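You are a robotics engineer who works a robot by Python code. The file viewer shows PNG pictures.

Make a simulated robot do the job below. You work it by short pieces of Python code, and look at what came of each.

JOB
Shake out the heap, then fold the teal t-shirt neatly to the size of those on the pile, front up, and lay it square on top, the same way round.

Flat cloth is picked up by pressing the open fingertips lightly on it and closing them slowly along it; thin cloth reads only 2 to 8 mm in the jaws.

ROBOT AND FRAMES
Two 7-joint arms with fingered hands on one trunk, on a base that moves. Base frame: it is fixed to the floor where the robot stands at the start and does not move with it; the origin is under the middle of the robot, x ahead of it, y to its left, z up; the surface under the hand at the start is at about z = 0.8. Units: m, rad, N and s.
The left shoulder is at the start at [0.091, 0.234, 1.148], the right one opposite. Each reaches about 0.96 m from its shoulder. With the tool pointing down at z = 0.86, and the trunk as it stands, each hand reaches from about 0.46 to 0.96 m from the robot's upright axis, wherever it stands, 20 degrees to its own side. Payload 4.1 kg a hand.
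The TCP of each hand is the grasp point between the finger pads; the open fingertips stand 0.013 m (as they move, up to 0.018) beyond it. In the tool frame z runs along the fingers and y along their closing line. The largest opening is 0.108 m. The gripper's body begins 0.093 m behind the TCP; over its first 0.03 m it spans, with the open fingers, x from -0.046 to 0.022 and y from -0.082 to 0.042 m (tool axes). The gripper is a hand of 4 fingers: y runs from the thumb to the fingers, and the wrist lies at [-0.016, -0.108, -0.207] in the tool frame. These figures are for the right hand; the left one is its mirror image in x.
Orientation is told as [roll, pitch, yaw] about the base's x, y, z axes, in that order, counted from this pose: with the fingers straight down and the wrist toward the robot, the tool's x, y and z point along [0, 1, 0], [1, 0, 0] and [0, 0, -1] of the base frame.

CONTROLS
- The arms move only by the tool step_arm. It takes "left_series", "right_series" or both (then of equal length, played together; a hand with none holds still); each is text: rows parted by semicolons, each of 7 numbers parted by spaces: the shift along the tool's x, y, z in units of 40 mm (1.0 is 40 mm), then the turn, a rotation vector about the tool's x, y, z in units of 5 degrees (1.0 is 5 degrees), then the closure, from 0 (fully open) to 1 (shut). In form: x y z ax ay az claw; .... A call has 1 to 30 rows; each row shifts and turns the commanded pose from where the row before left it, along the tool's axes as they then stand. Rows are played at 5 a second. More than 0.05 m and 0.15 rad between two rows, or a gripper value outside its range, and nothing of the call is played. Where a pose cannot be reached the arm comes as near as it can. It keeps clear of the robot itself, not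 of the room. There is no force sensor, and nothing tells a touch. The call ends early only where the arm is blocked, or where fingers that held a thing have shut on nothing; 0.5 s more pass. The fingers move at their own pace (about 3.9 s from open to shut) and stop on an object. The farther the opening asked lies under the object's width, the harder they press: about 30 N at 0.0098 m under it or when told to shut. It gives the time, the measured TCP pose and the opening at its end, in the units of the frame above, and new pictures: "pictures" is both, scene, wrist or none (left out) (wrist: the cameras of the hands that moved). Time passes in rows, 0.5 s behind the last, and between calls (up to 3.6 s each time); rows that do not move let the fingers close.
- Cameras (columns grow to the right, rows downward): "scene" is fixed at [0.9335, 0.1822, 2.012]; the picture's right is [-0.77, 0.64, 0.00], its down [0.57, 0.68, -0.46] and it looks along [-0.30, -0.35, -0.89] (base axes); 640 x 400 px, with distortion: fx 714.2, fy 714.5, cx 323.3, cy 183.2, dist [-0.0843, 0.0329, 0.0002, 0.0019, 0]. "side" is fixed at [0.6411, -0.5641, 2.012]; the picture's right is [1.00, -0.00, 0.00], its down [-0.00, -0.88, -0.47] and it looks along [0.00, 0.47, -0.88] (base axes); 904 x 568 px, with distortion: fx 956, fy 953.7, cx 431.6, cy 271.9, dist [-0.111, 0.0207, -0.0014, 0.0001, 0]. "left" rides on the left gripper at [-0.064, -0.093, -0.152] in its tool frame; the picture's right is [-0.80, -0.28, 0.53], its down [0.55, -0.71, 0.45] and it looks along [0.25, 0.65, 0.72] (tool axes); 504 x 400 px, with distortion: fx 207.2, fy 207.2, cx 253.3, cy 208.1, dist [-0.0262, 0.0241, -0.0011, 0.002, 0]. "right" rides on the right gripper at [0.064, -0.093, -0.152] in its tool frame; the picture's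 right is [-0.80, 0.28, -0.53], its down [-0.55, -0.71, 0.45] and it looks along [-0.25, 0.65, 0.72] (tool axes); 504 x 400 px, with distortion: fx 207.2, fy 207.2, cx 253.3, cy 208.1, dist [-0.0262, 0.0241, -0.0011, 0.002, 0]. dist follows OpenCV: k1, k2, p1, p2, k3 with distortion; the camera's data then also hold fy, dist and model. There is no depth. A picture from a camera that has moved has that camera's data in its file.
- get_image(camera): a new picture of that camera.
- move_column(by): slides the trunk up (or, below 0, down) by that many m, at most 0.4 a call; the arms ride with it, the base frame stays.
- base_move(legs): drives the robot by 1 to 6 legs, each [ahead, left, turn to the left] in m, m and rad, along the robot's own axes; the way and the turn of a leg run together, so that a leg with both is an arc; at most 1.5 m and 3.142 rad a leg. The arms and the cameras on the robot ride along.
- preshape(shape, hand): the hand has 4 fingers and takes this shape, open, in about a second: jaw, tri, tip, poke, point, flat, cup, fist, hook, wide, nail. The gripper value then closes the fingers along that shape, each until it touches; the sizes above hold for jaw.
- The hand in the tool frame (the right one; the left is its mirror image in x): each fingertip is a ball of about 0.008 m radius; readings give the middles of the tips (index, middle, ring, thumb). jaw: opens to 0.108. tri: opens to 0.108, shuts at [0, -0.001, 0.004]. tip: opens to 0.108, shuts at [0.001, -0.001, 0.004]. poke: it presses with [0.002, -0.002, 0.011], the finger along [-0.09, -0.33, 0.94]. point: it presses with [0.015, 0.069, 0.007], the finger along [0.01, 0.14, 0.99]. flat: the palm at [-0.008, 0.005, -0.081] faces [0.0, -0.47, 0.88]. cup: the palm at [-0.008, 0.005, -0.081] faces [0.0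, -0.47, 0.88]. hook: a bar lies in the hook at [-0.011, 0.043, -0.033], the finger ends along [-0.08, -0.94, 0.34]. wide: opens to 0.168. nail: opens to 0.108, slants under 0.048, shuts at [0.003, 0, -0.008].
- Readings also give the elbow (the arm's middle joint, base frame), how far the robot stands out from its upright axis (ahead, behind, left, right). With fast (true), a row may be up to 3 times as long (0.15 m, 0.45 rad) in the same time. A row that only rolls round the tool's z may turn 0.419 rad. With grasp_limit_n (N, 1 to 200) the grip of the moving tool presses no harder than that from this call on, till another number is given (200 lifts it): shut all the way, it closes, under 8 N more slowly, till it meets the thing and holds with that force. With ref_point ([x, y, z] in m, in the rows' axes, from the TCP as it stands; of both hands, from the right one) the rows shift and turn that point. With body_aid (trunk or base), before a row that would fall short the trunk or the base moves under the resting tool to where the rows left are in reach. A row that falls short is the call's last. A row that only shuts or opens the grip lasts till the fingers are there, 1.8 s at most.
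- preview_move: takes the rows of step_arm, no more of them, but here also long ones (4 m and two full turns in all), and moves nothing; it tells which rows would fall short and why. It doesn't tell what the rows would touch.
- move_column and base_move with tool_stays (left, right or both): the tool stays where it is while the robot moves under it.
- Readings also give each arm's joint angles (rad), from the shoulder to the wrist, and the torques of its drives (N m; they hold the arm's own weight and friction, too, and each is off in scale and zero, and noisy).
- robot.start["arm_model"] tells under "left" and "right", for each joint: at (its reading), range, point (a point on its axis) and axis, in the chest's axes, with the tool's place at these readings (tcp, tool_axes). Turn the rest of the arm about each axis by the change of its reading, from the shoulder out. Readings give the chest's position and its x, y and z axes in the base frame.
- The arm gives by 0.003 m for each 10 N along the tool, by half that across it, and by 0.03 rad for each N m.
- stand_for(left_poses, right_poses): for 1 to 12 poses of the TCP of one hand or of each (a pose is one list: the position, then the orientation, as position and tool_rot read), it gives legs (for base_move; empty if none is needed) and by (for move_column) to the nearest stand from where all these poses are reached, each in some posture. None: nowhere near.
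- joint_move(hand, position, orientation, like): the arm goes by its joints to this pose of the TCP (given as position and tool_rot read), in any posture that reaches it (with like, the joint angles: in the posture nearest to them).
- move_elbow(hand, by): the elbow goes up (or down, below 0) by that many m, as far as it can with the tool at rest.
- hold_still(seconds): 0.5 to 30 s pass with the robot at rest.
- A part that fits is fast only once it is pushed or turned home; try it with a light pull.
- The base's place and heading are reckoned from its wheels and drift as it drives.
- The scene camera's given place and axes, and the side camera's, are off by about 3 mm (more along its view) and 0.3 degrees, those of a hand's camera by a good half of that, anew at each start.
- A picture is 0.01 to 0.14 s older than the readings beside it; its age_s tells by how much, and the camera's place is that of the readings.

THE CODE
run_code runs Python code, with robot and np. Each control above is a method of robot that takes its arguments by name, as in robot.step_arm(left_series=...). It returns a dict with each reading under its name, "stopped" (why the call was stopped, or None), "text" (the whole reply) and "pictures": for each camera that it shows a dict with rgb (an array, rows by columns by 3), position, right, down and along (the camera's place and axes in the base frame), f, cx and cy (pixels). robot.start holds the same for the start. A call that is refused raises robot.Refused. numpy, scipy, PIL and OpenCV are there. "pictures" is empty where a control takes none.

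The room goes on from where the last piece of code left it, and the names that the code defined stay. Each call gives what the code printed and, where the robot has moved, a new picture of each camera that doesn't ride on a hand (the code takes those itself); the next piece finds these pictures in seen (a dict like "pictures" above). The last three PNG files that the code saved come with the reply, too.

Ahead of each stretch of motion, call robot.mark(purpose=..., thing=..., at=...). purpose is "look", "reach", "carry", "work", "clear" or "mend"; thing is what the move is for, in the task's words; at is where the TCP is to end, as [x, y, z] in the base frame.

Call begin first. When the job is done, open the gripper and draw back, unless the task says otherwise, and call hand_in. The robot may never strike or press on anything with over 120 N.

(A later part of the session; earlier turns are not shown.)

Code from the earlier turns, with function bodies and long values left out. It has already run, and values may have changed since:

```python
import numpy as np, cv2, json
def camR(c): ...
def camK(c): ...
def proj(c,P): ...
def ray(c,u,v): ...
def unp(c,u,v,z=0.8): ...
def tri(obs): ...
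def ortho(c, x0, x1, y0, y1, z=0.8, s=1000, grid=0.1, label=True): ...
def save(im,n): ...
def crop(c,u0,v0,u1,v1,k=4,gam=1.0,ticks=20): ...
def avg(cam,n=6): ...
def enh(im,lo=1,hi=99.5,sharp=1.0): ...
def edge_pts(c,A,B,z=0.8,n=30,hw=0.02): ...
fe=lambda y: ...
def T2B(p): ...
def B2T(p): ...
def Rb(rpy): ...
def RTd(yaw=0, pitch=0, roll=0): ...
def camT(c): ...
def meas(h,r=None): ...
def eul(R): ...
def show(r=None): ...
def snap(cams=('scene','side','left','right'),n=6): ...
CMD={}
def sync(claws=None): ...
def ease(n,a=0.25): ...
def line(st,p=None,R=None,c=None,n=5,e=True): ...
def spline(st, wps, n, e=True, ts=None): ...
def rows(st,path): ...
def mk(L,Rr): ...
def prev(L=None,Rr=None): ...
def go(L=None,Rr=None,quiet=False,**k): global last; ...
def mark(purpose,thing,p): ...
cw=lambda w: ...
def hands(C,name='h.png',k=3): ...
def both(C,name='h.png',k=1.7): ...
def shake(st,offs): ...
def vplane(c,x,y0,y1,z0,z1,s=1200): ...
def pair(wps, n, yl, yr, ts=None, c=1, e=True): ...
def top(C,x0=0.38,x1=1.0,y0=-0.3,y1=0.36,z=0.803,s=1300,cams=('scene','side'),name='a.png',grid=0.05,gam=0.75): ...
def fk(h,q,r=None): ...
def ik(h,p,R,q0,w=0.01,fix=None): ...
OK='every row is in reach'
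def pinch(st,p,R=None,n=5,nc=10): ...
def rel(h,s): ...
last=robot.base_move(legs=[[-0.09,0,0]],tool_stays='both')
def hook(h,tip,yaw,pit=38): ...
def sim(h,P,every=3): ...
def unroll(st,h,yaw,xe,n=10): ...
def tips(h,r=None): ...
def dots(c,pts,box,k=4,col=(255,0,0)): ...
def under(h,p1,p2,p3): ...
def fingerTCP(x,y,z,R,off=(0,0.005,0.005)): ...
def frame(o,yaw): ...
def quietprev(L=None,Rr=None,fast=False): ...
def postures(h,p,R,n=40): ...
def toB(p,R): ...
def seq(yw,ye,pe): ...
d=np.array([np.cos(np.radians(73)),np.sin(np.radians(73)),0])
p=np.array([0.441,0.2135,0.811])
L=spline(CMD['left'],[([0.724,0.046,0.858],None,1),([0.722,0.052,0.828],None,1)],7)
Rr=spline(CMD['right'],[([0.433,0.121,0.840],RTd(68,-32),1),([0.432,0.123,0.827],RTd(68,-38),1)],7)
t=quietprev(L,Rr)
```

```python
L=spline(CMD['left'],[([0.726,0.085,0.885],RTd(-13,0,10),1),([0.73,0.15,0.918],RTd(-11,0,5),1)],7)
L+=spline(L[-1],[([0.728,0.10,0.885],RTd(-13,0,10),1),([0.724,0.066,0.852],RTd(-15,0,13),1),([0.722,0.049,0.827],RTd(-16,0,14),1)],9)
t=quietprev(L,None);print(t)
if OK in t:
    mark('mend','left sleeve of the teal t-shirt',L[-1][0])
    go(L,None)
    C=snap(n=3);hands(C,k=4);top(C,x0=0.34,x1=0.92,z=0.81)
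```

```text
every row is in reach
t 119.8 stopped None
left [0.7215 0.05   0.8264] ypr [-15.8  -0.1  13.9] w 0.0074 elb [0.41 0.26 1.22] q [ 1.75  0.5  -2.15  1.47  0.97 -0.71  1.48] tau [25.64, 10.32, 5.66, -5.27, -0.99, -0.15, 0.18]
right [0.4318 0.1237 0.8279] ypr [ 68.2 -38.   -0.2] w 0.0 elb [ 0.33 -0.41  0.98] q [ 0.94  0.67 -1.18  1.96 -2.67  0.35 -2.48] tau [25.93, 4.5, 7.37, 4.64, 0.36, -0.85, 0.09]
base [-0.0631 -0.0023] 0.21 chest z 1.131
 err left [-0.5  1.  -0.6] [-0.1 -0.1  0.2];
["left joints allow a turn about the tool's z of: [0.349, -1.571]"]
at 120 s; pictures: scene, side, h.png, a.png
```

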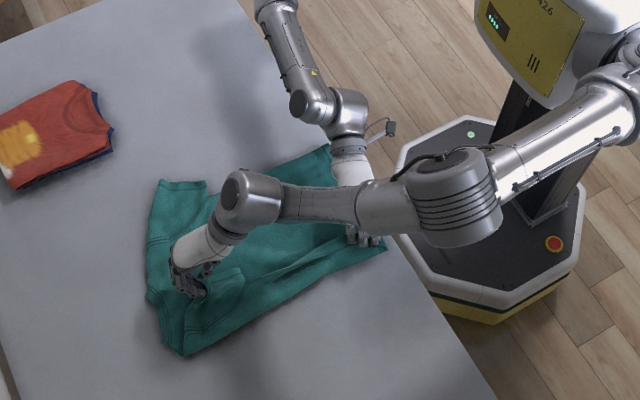

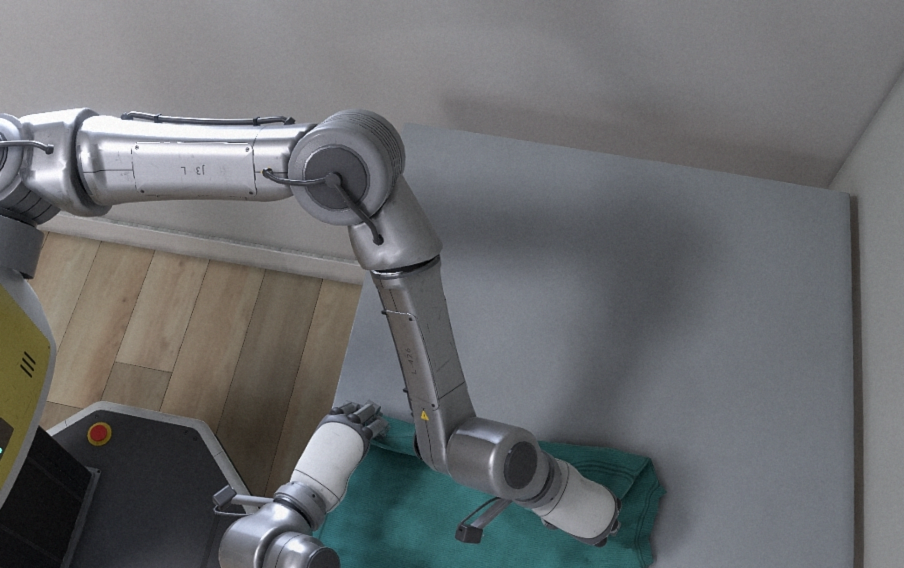

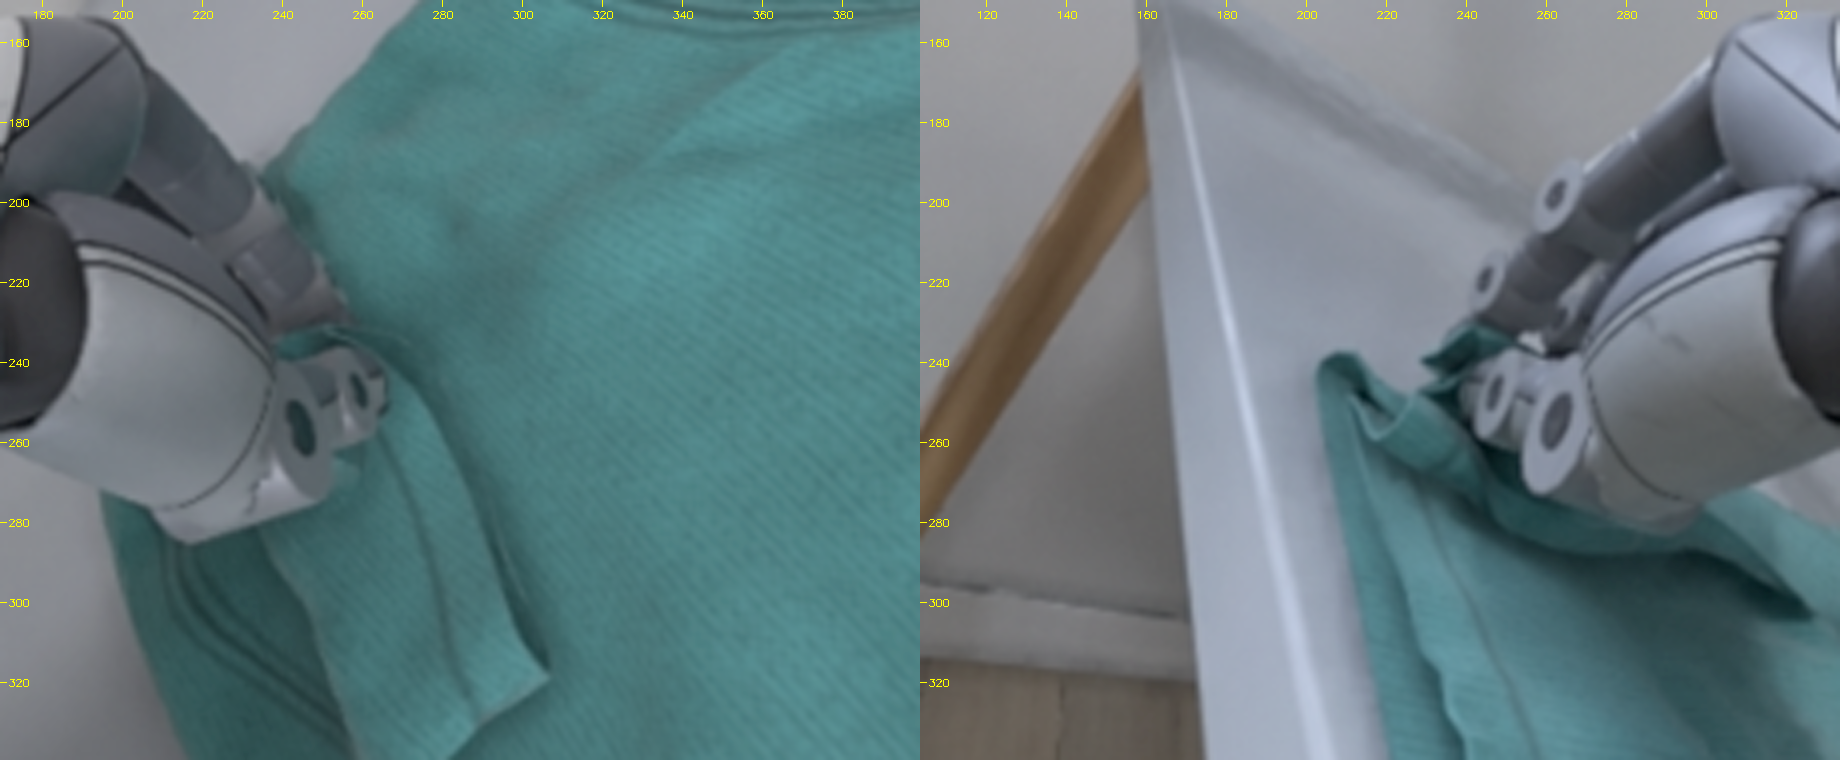

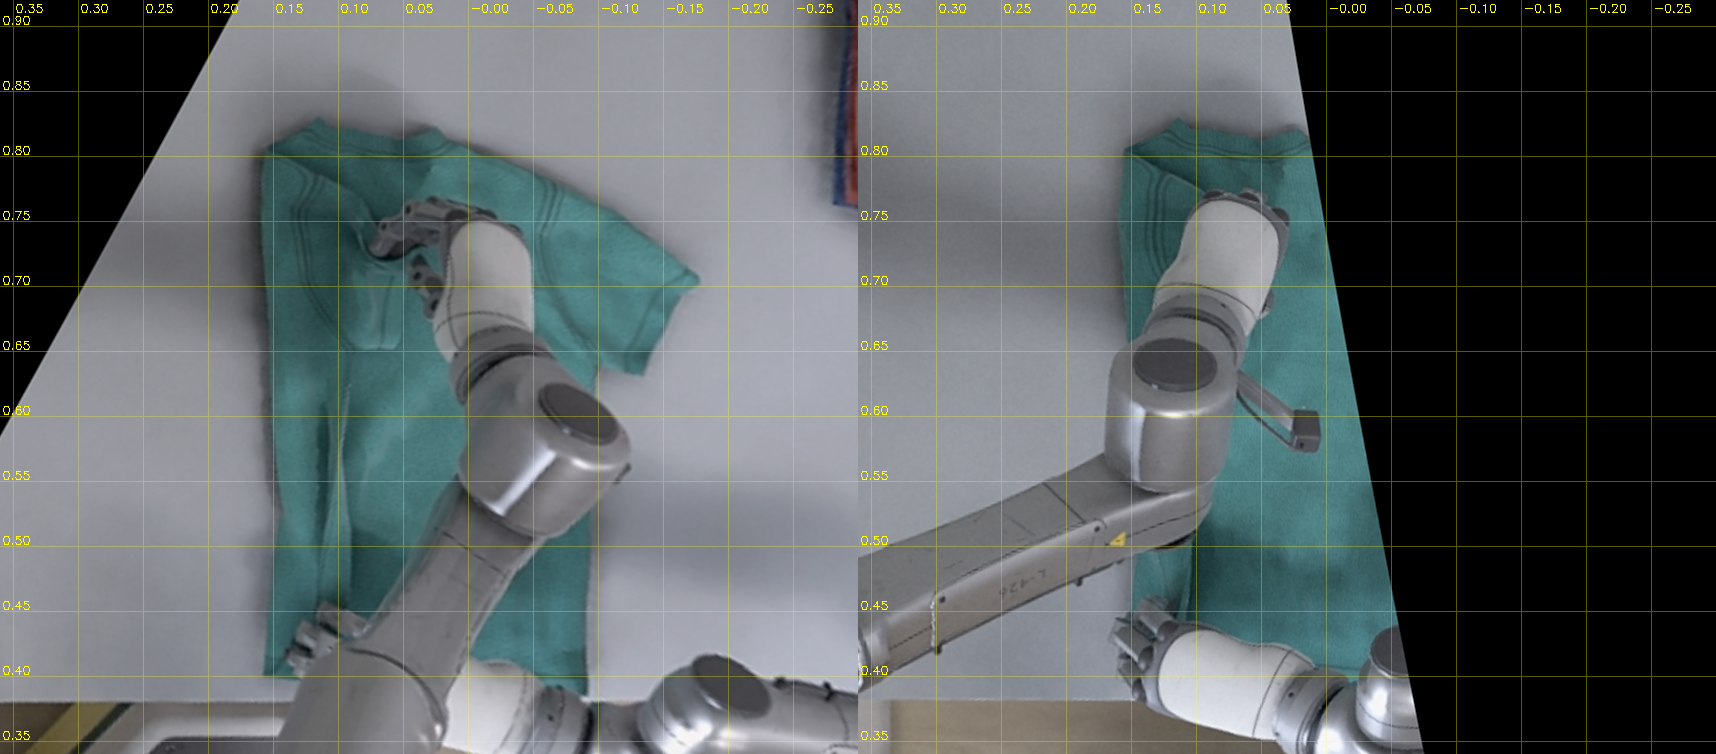

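```python
L1=line(CMD['left'],[0.722,0.048,0.829],c=cw(0.028),n=5,e=False)
R1_=line(CMD['right'],[0.431,0.118,0.8325],c=cw(0.022),n=5,e=False)
L1+=line(L1[-1],[0.718,0.05,0.875],RTd(-18,0,5),cw(0.034),n=5)
R1_+=line(R1_[-1],[0.425,0.06,0.848],RTd(62,-32),cw(0.03),n=5)
L2=spline(L1[-1],[([0.66,0.10,0.905],RTd(-32,0),cw(0.034)),([0.51,0.07,0.90],RTd(-62,0),cw(0.035)),([0.413,-0.07,0.858],RTd(-88,0),cw(0.035))],20)
R2_=spline(R1_[-1],[([0.47,-0.07,0.89],RTd(42,-15),cw(0.032)),([0.60,-0.15,0.89],RTd(26,-3),cw(0.034)),([0.693,-0.157,0.858],RTd(18,0),cw(0.034))],16)
L=L1+L2;Rr=R1_+R2_
t=quietprev(L,Rr);print(t)
if OK in t:
    mark('reach','right sleeve and hem corner of the teal t-shirt',Rr[-1][0])
    go(L,Rr)
    C=snap(n=4);both(C);top(C,x0=0.34,x1=0.92,z=0.81)
    save(np.hstack([ortho(C['left'],0.35,0.51,-0.14,0.02,z=0.804,s=4000,grid=0.02),ortho(C['right'],0.61,0.77,-0.22,-0.06,z=0.805,s=4000,grid=0.02)]),'b.png')
    print(tips('left').round(3),tips('right').round(3))
```

```text
every row is in reach
t 126.3 stopped None
left [ 0.4121 -0.0687  0.8569] ypr [-87.9   0.3  -0.1] w 0.0334 elb [0.39 0.31 1.27] q [ 1.84  0.68 -2.09  2.16  0.81 -0.21  0.85] tau [20.6, 8.96, 6.33, -2.3, -0.92, 0.53, 0.28]
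right [ 0.6929 -0.1565  0.8589] ypr [18.1 -0.2 -0.1] w 0.0337 elb [ 0.35 -0.44  1.1 ] q [ 1.25  0.86 -1.17  1.31 -1.95  0.92 -2.67] tau [34.61, 8.05, 8.11, 1.3, 0.44, -0.55, -0.09]
base [-0.0631 -0.0023] 0.21 chest z 1.1297
 err left [-0.9  1.3 -1.1] [0.3 0.1 0.1]; err right [-0.1  0.5  0.9] [-0.  -0.3  0.1];
["left joints allow a turn about the tool's z of: [1.745, -2.443]", "right joints allow a turn about the tool's z of: [2.094, -0.175]"]
[[ 0.404 -0.094  0.853]
 [ 0.423 -0.093  0.853]
 [ 0.44  -0.094  0.855]
 [ 0.413 -0.043  0.854]] [[ 0.712 -0.141  0.856]
 [ 0.72  -0.157  0.854]
 [ 0.726 -0.175  0.858]
 [ 0.67  -0.166  0.855]]
at 126 s; pictures: scene, side, h.png, a.png, b.png
```

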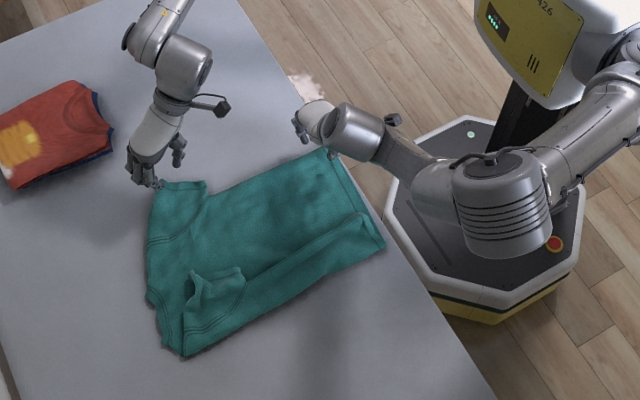

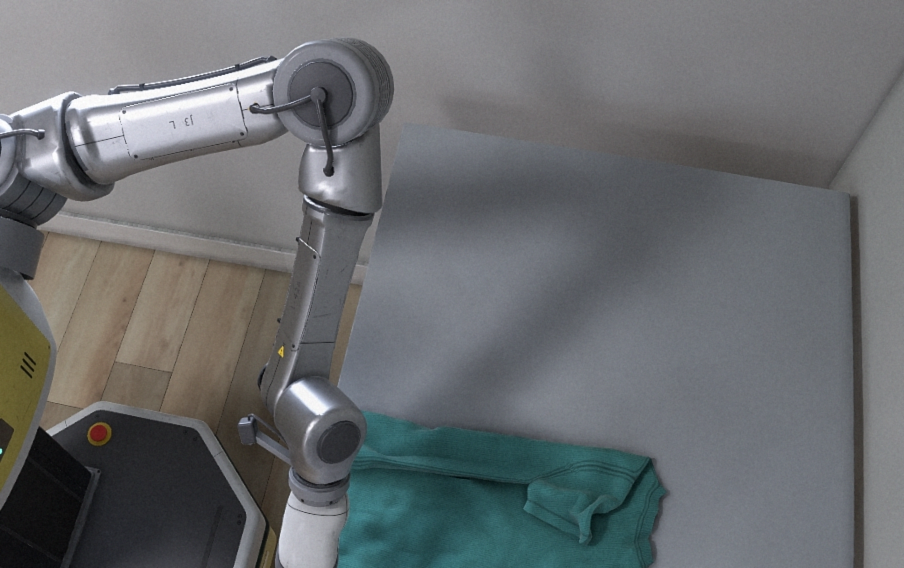

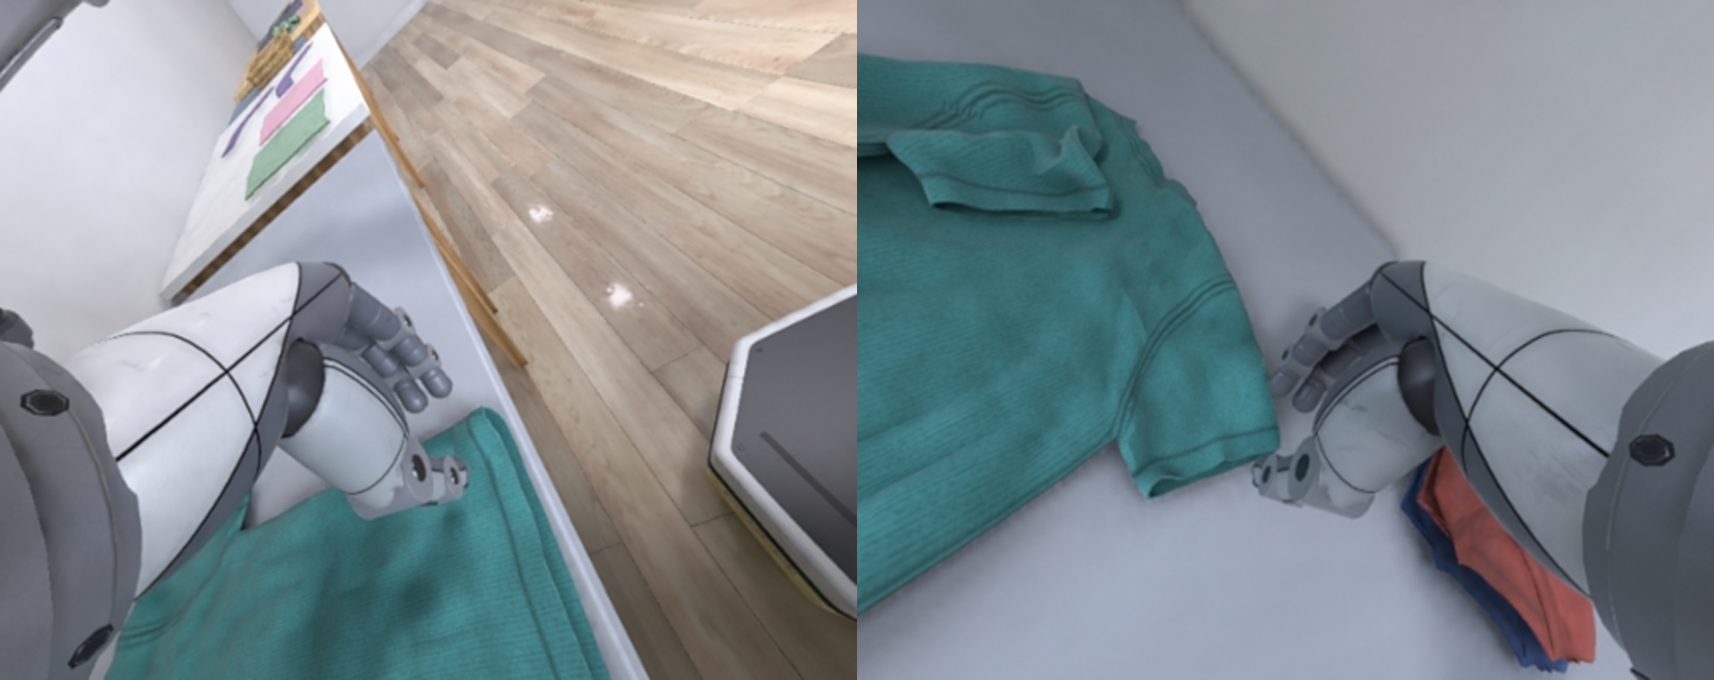

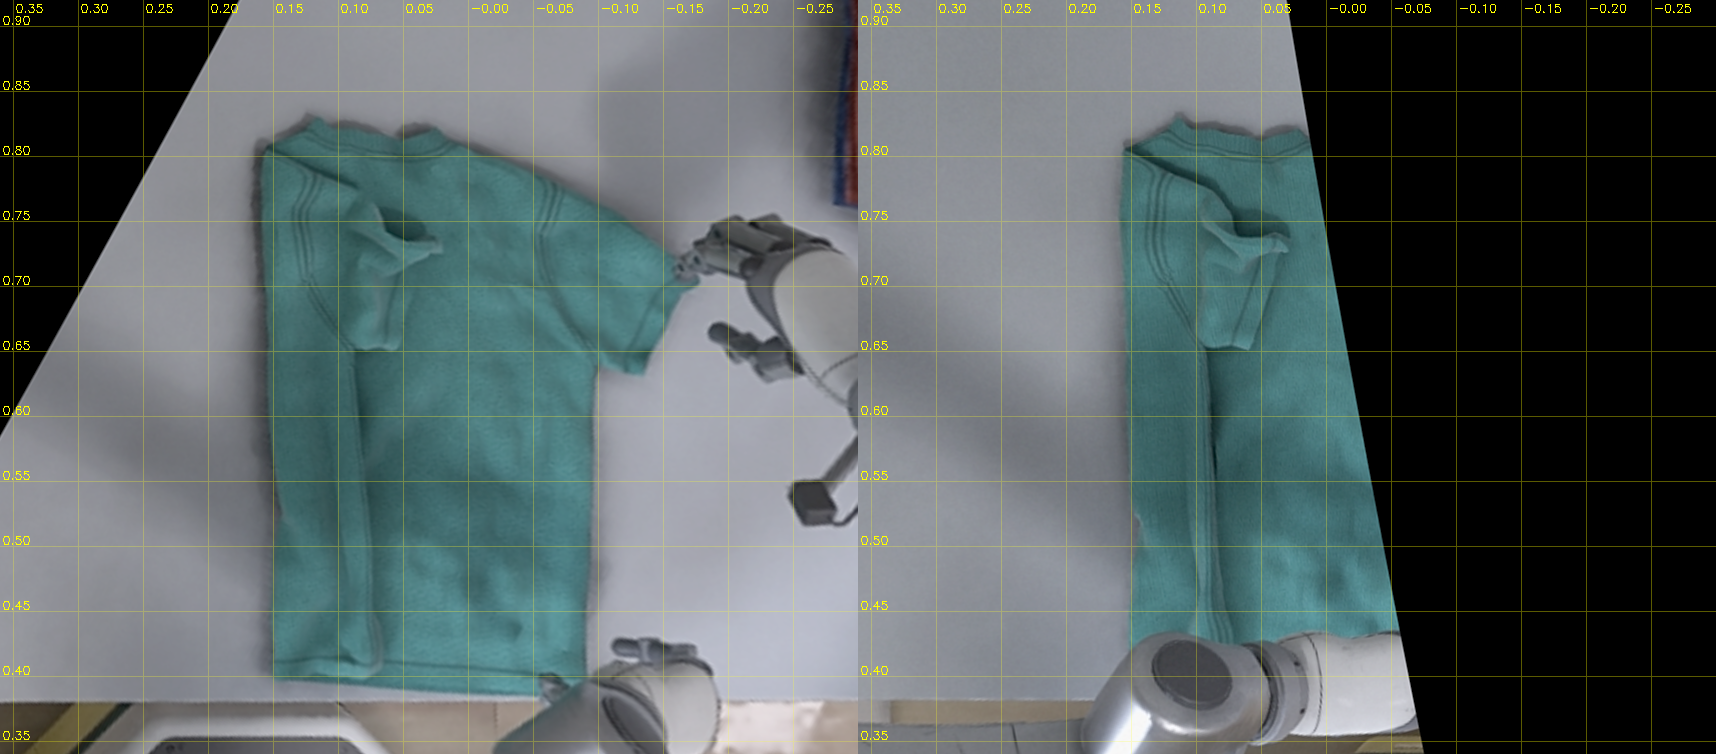

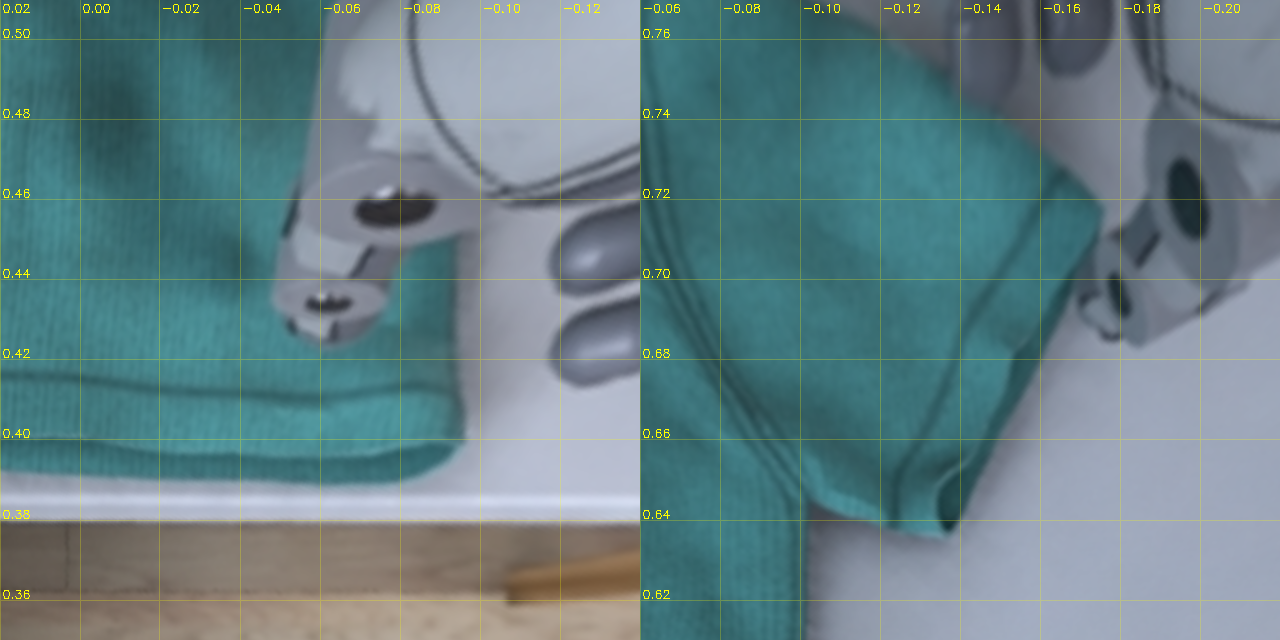

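```python
dl=np.array([np.cos(np.radians(-88)),np.sin(np.radians(-88)),0]);p=np.array([0.415,-0.0785,0.8115])
L=line(CMD['left'],p,n=5);L+=line(L[-1],p-0.016*dl,c=1,n=9,e=False)
dr=np.array([np.cos(np.radians(21)),np.sin(np.radians(21)),0]);p=np.array([0.700,-0.146,0.811])
Rr=line(CMD['right'],p,RTd(21,0),n=5);Rr+=line(Rr[-1],p+0.010*dr,c=1,n=9,e=False)
t=quietprev(L,Rr);print(t)
if OK in t:
    mark('reach','right sleeve and hem corner of the teal t-shirt',Rr[-1][0])
    go(L,Rr)
    C=snap(n=1);hands(C,k=4)
    print(last['left_fingertips'],last['right_fingertips'])
```

```text
every row is in reach
t 129.6 stopped None
left [ 0.4123 -0.0608  0.8136] ypr [-87.9   0.   -0.1] w 0.0082 elb [0.4  0.33 1.22] q [ 1.7   0.68 -2.06  2.12  0.73 -0.25  0.83] tau [18.76, 6.89, 4.79, -1.99, -0.58, -0.27, 0.05]
right [ 0.7088 -0.1417  0.813 ] ypr [20.7 -0.1  0.1] w 0.0041 elb [ 0.36 -0.41  1.08] q [ 1.21  0.76 -1.18  1.18 -1.93  0.84 -2.79] tau [33.55, 6.82, 6.89, 1.5, 0.27, -0.48, -0.11]
base [-0.0631 -0.0023] 0.21 chest z 1.1298
 err left [-2.2  1.7  2.1] [-0.   0.1  0.1]; err right [-0.6  0.7  2. ] [ 0.1 -0.1 -0.3];
["left joints allow a turn about the tool's z of: [1.92, -2.443]", "right joints allow a turn about the tool's z of: [1.92, 0.0]"]
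[[-0.0019, 0.0137, 0.0032], [0.0112, 0.0089, 0.0023], [0.0269, 0.0067, -0.0001], [-0.0034, -0.0004, -0.0009]] [[0.0147, 0.0076, 0.0031], [-0.0106, 0.0081, 0.0032], [-0.0268, 0.0049, 0.0002], [0.0027, 0.0007, -0.0009]]
at 130 s; pictures: scene, side, h.png
```

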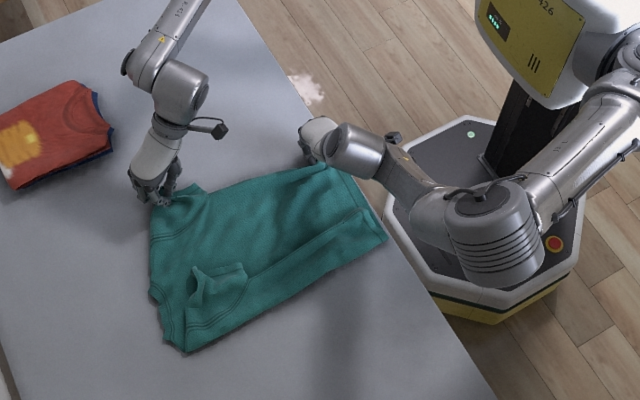

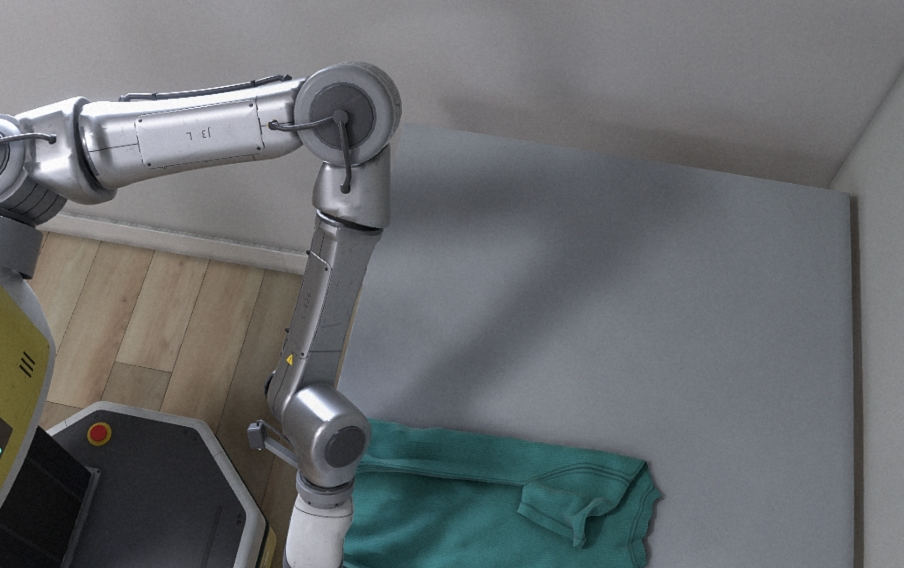

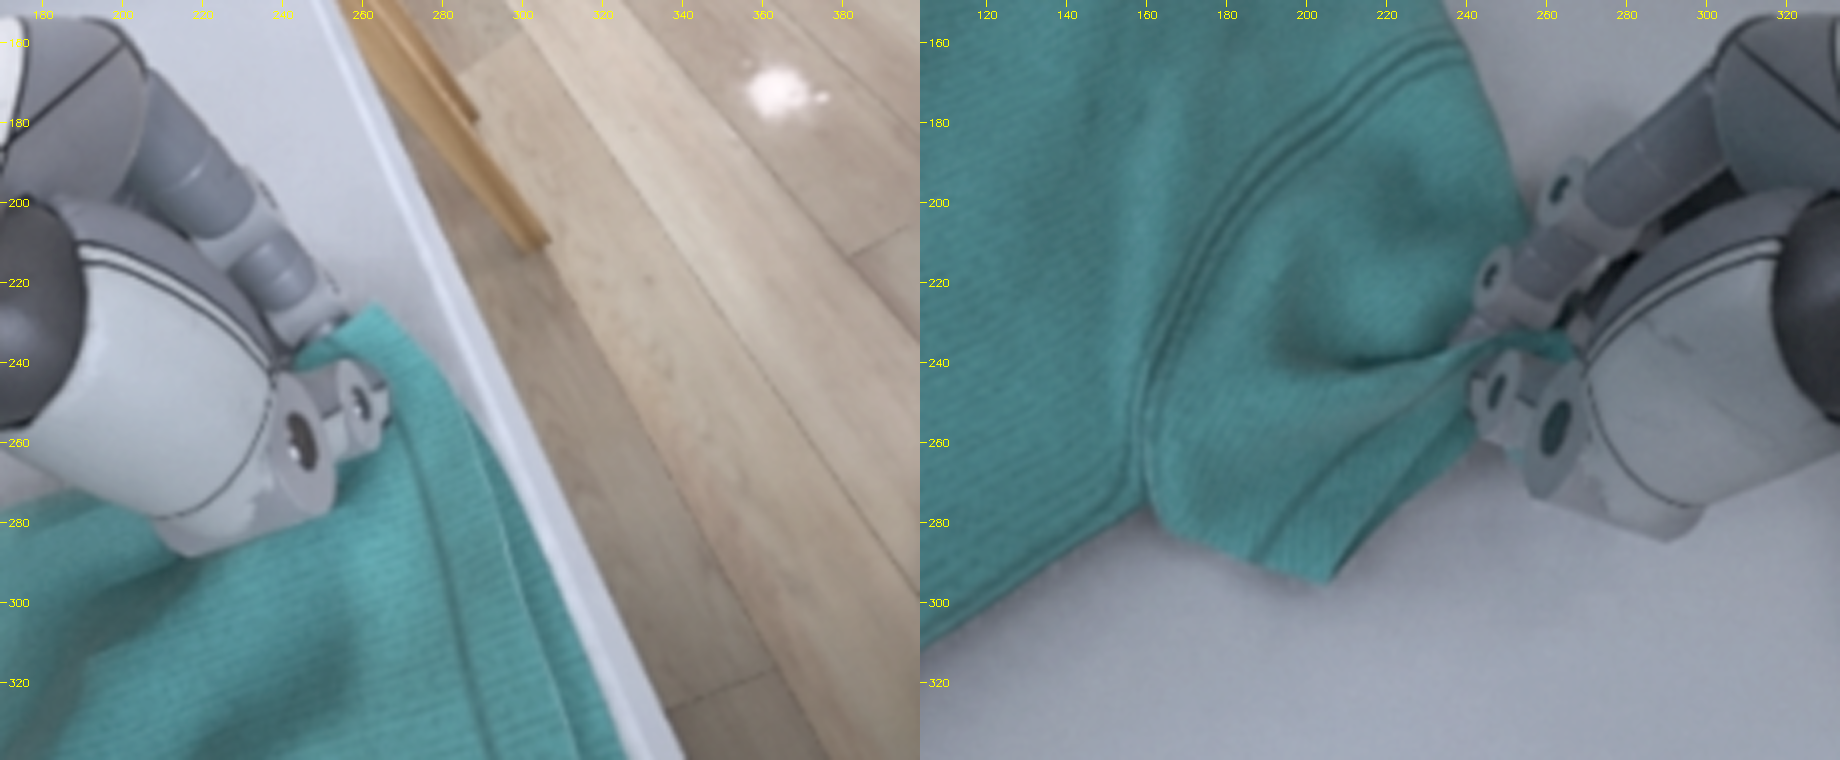

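```python
for ro in(-30,-20,-10,0):
    Rr=spline(CMD['right'],[([0.707,-0.125,0.858],RTd(19,0,ro*0.15),1),([0.703,-0.04,0.903],RTd(15,0,ro*0.5),1),([0.70,0.018,0.875],RTd(14,0,ro*0.85),1),([0.70,0.042,0.842],RTd(14,0,ro),1)],16)
    L=spline(CMD['left'],[([0.414,-0.056,0.835],RTd(-88,-4),1),([0.414,-0.025,0.855],RTd(-88,-16),1),([0.414,0.0,0.844],RTd(-88,-28),1),([0.414,0.011,0.829],RTd(-88,-36),1)],16)
    t=quietprev(L,Rr);print(ro,t)
    if OK in t: break
if OK in t:
    mark('work','fold the right side of the teal t-shirt in',Rr[-1][0])
    go(L,Rr)
    C=snap(n=3);both(C);top(C,x0=0.34,x1=0.92,z=0.81)
```

```text
-30 every row is in reach
t 134.5 stopped None
left [0.4135 0.0132 0.8284] ypr [-88.1 -36.   -0.2] w 0.0047 elb [0.29 0.5  1.07] q [ 1.07  1.06 -1.69  2.1   0.47  0.23  0.54] tau [17.34, 9.41, 7.59, 3.07, -0.58, 0.98, 0.11]
right [0.7    0.0431 0.8434] ypr [ 13.8  -0.1 -30.2] w 0.0 elb [ 0.41 -0.17  1.13] q [ 1.56  0.2  -1.44  0.92 -2.33  1.3  -2.37] tau [37.77, 7.33, 6.35, -0.18, -0.29, -0.01, -0.04]
base [-0.0631 -0.0023] 0.21 chest z 1.1297
 err left [-0.5  2.2 -0.6] [ 0.   0.1 -0.2]; err right [0.  1.1 1.4] [-0.2 -0.2 -0.2];
["left joints allow a turn about the tool's z of: [1.222, -2.269]", "right joints allow a turn about the tool's z of: [0.873, -0.349]"]
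at 135 s; pictures: scene, side, h.png, a.png
```

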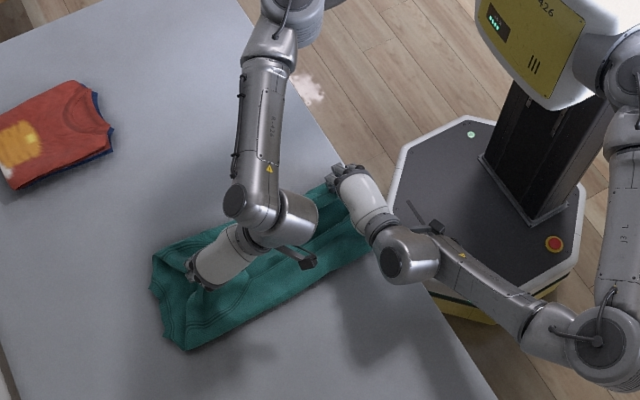

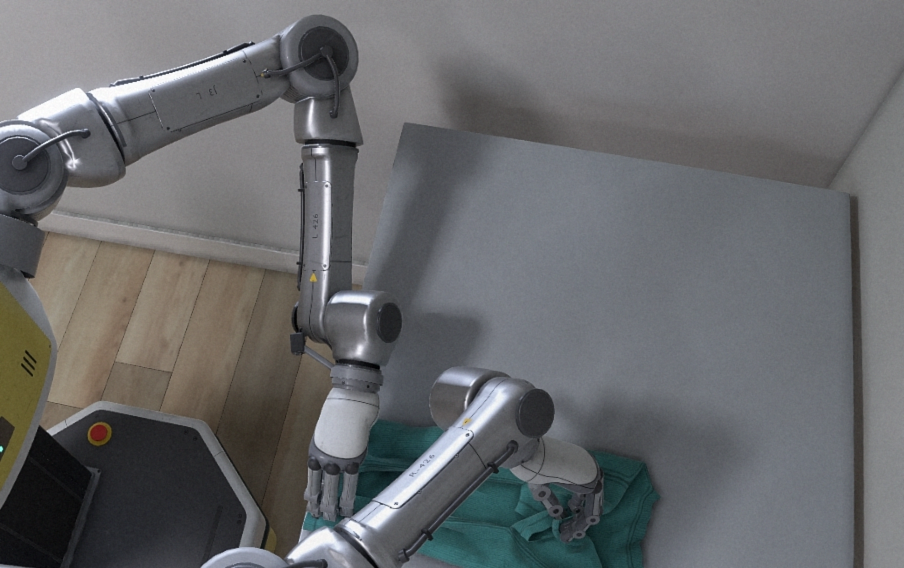

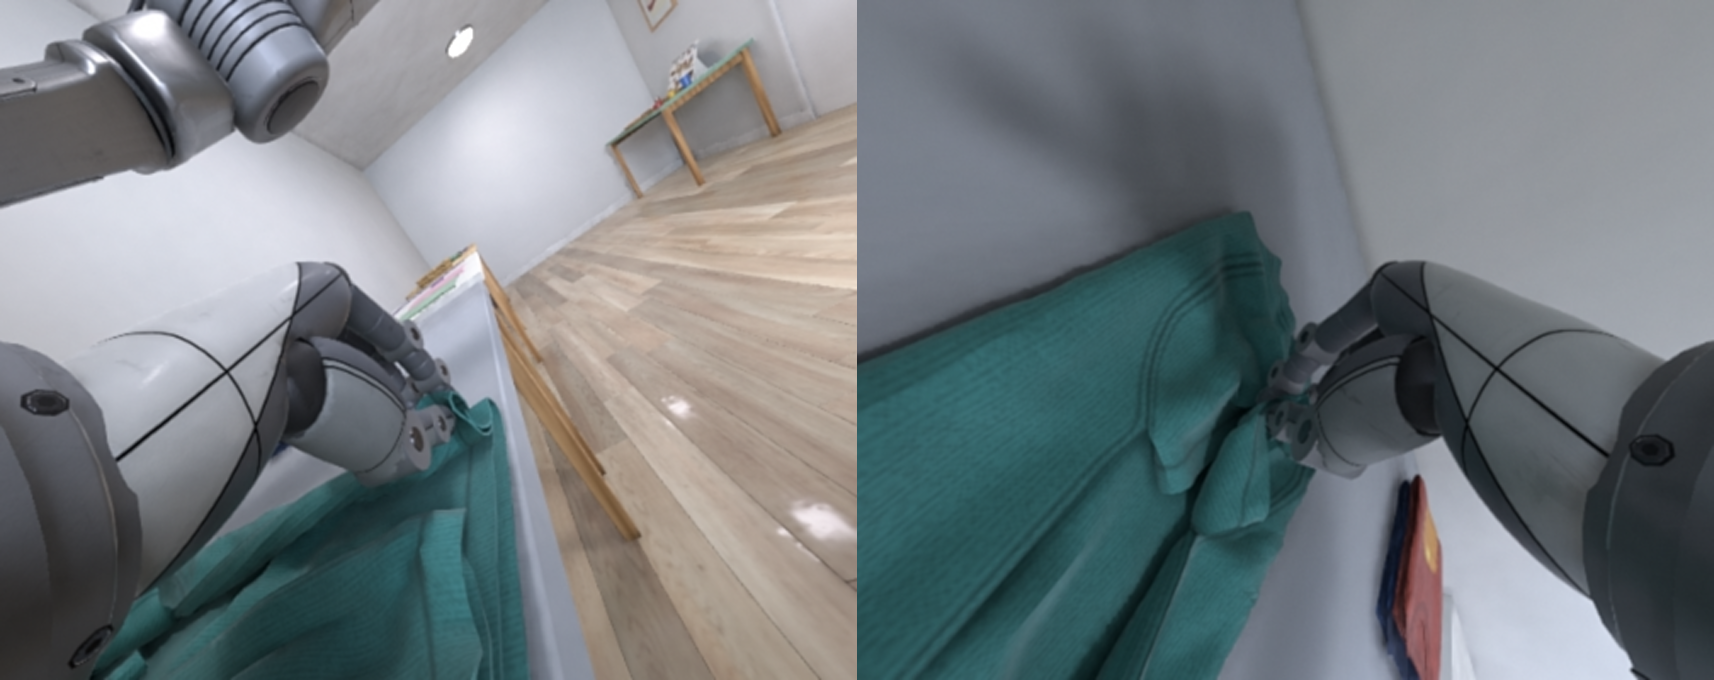

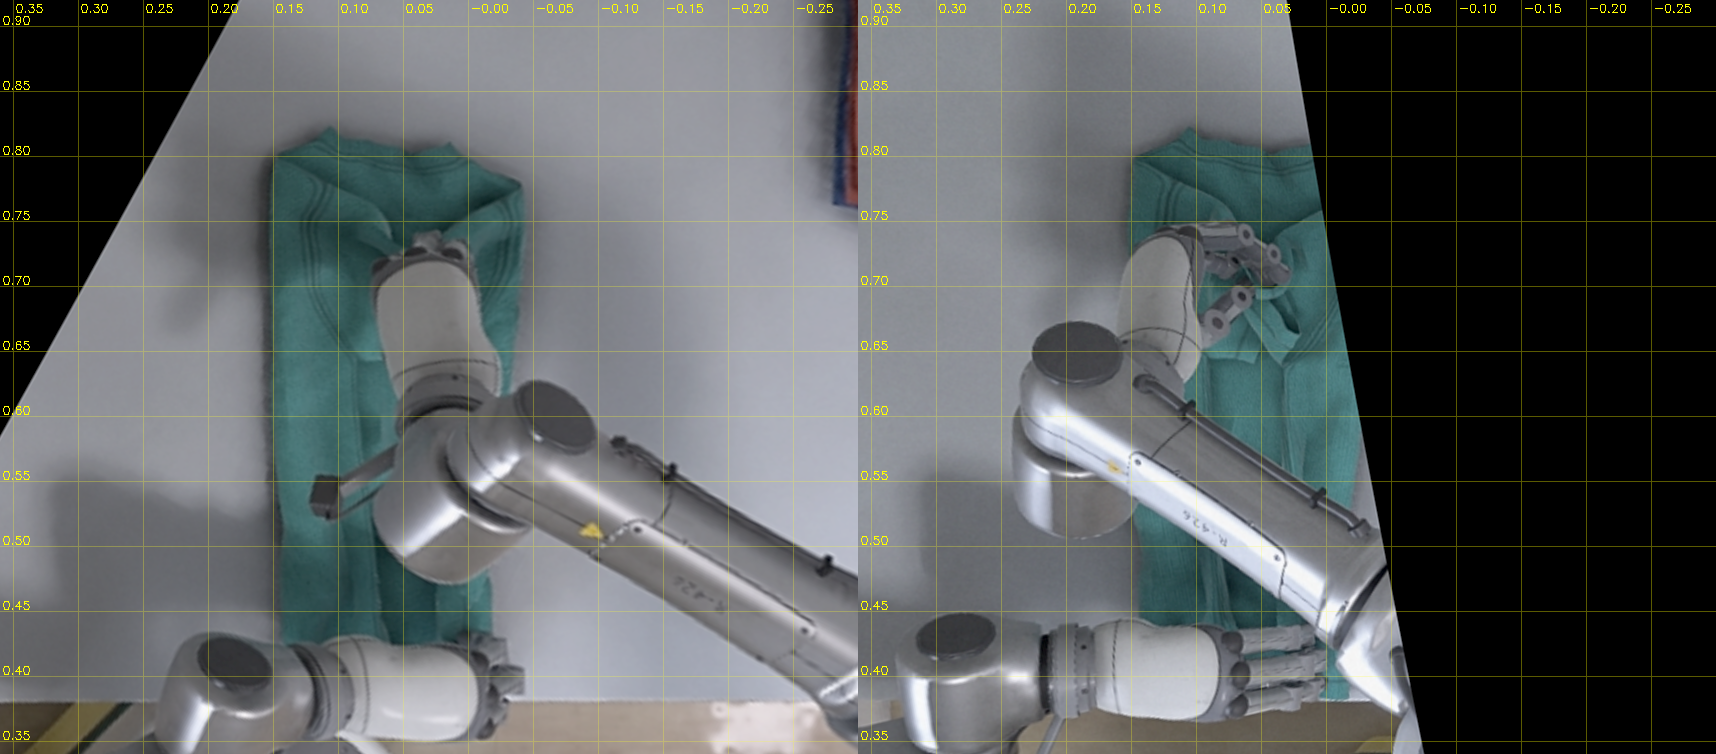

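```python
Rr=line(CMD['right'],[0.704,0.057,0.838],RTd(6,0,-33),n=4)
Rr+=line(Rr[-1],[0.704,0.060,0.841],c=cw(0.026),n=5,e=False)
Rr+=spline(Rr[-1],[([0.706,0.078,0.865],RTd(8,0,-22),cw(0.034)),([0.745,0.03,0.905],RTd(14,0,-5),cw(0.042)),([0.775,-0.015,0.885],RTd(16,0,0),cw(0.042))],12)
L=[CMD['left']]*4+line(CMD['left'],[0.414,0.016,0.834],c=cw(0.022),n=5,e=False)
L+=spline(L[-1],[([0.414,0.07,0.853],RTd(-82,-30),cw(0.03)),([0.50,0.19,0.91],RTd(-52,-10),cw(0.04))],12)
t=quietprev(L,Rr);print(t)
if OK in t:
    mark('clear','teal t-shirt',Rr[-1][0])
    go(L,Rr)
    C=snap(n=4);both(C);top(C,x0=0.34,x1=0.92,z=0.81)
```

```text
every row is in reach
t 140.0 stopped None
left [0.4992 0.1921 0.9096] ypr [-52.   -9.8  -0.1] w 0.0384 elb [0.22 0.55 1.24] q [ 1.56  1.44 -1.92  2.3   0.8  -0.28  0.79] tau [15.53, 6.76, 7.08, -0.51, -1.03, 0.7, 0.21]
right [ 0.7757 -0.0142  0.8859] ypr [16.   0.1  0.1] w 0.0395 elb [ 0.41 -0.27  1.11] q [ 1.42  0.41 -1.09  0.74 -1.98  0.98 -2.79] tau [39.7, 7.27, 5.75, 2.42, 0.43, -0.63, -0.02]
base [-0.0631 -0.0023] 0.21 chest z 1.1291
 err left [-0.8  2.1 -0.4] [ 0.1  0.2 -0.1]; err right [0.7 0.8 0.9] [0.1 0.1 0. ];
["left joints allow a turn about the tool's z of: [0.349, -2.269]", "right joints allow a turn about the tool's z of: [1.047, 0.0]"]
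at 140 s; pictures: scene, side, h.png, a.png
```

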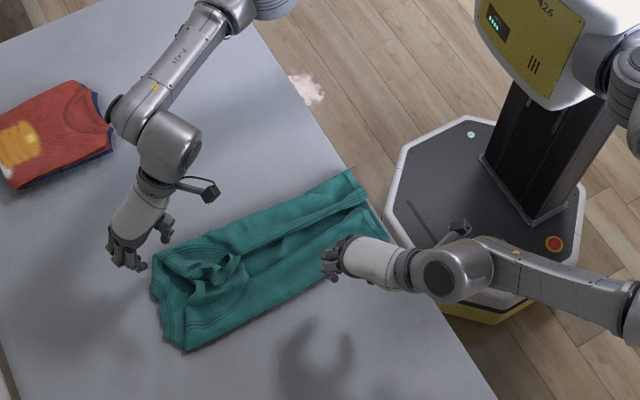

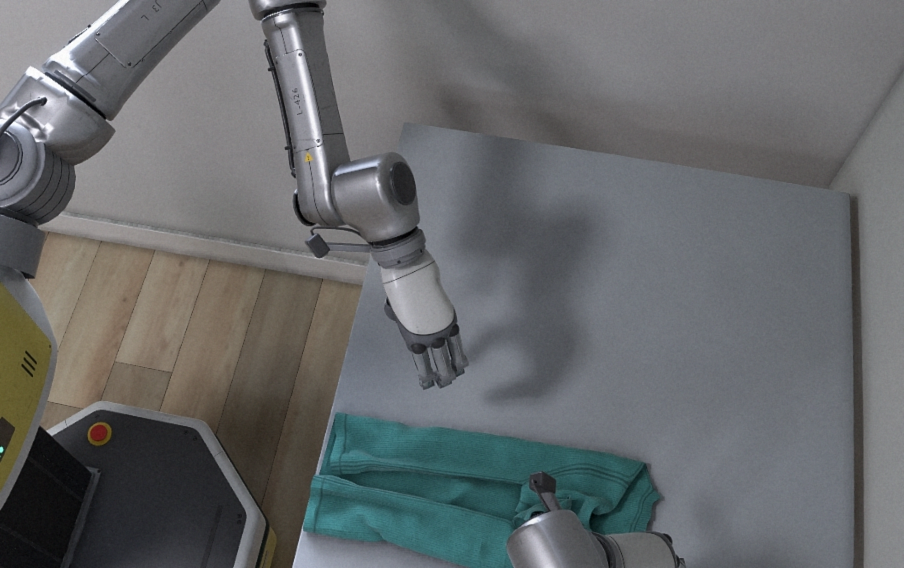

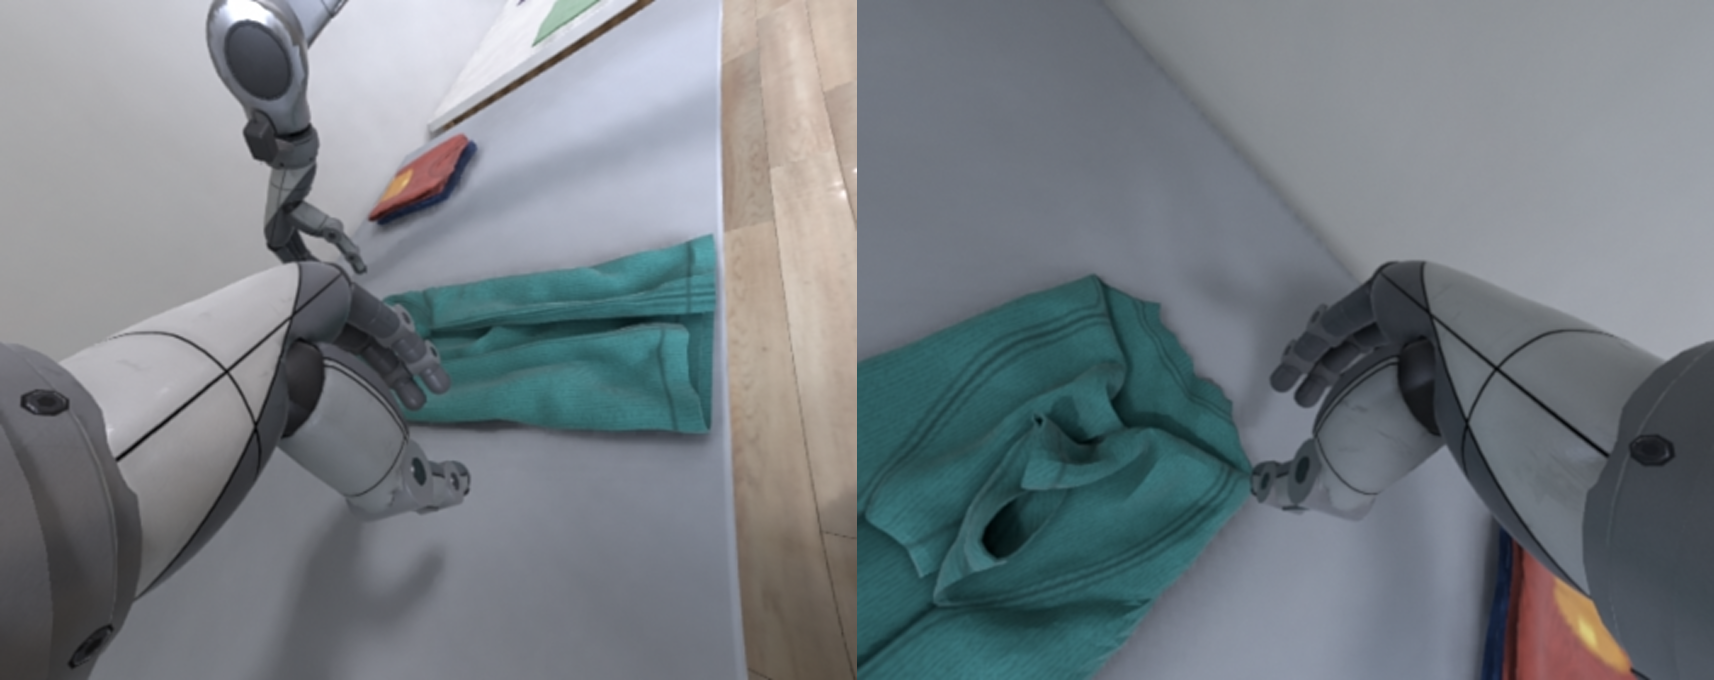

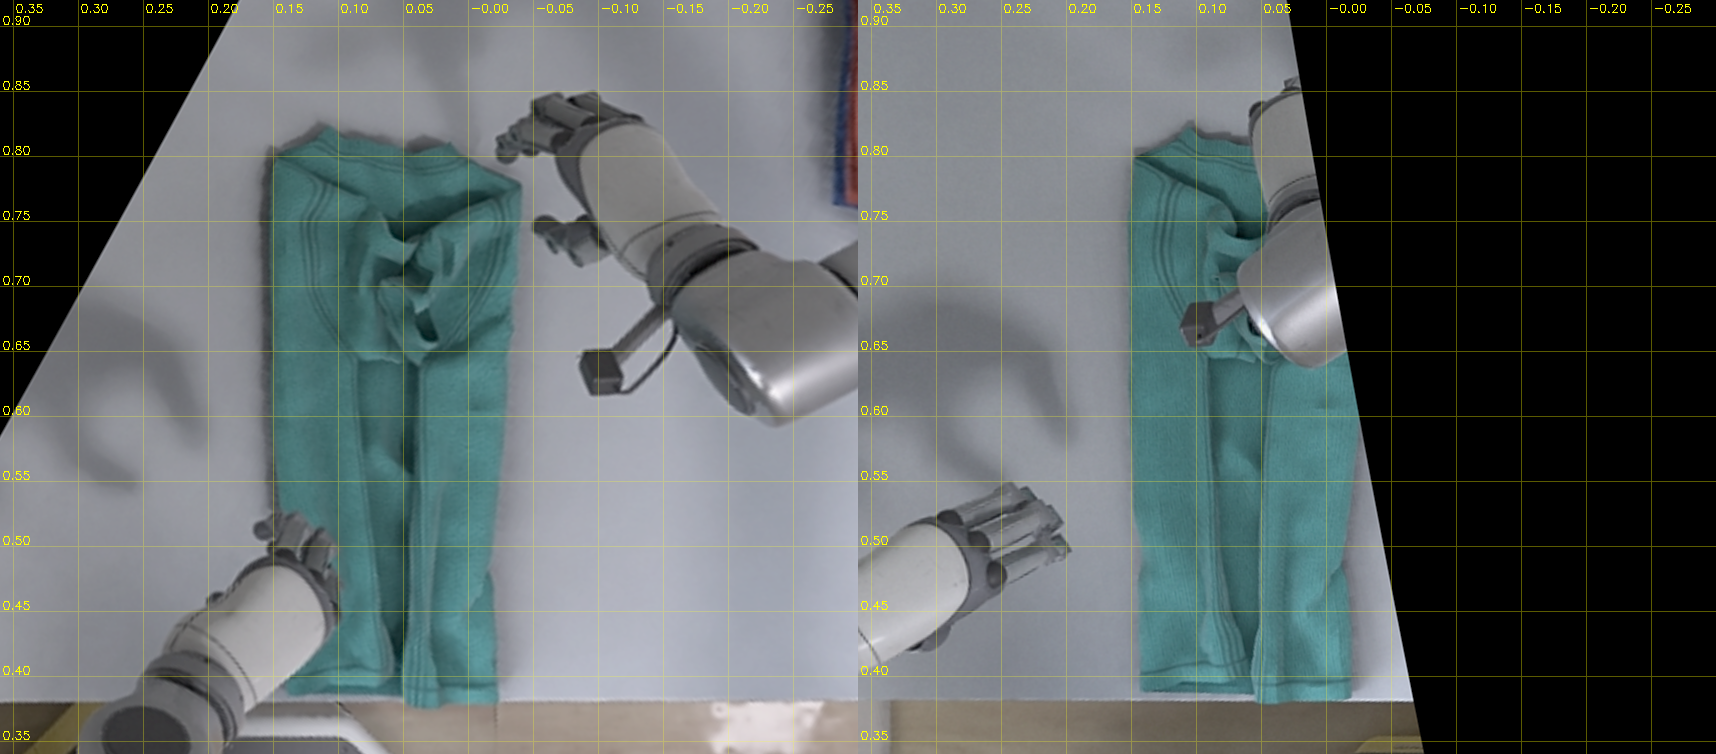

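```python
C=snap(n=12)
save(np.hstack([enh(crop(C['right'],0,170,230,380,4,0.7,10)),enh(crop(C['scene'],160,228,265,333,8,0.7,10))]),'a.png')
save(np.hstack([ortho(C[k],0.60,0.84,-0.06,0.18,z=0.825,s=3000,grid=0.02) for k in('right','scene')]),'b.png')
```

```text
at 140 s; pictures: a.png, b.png
```

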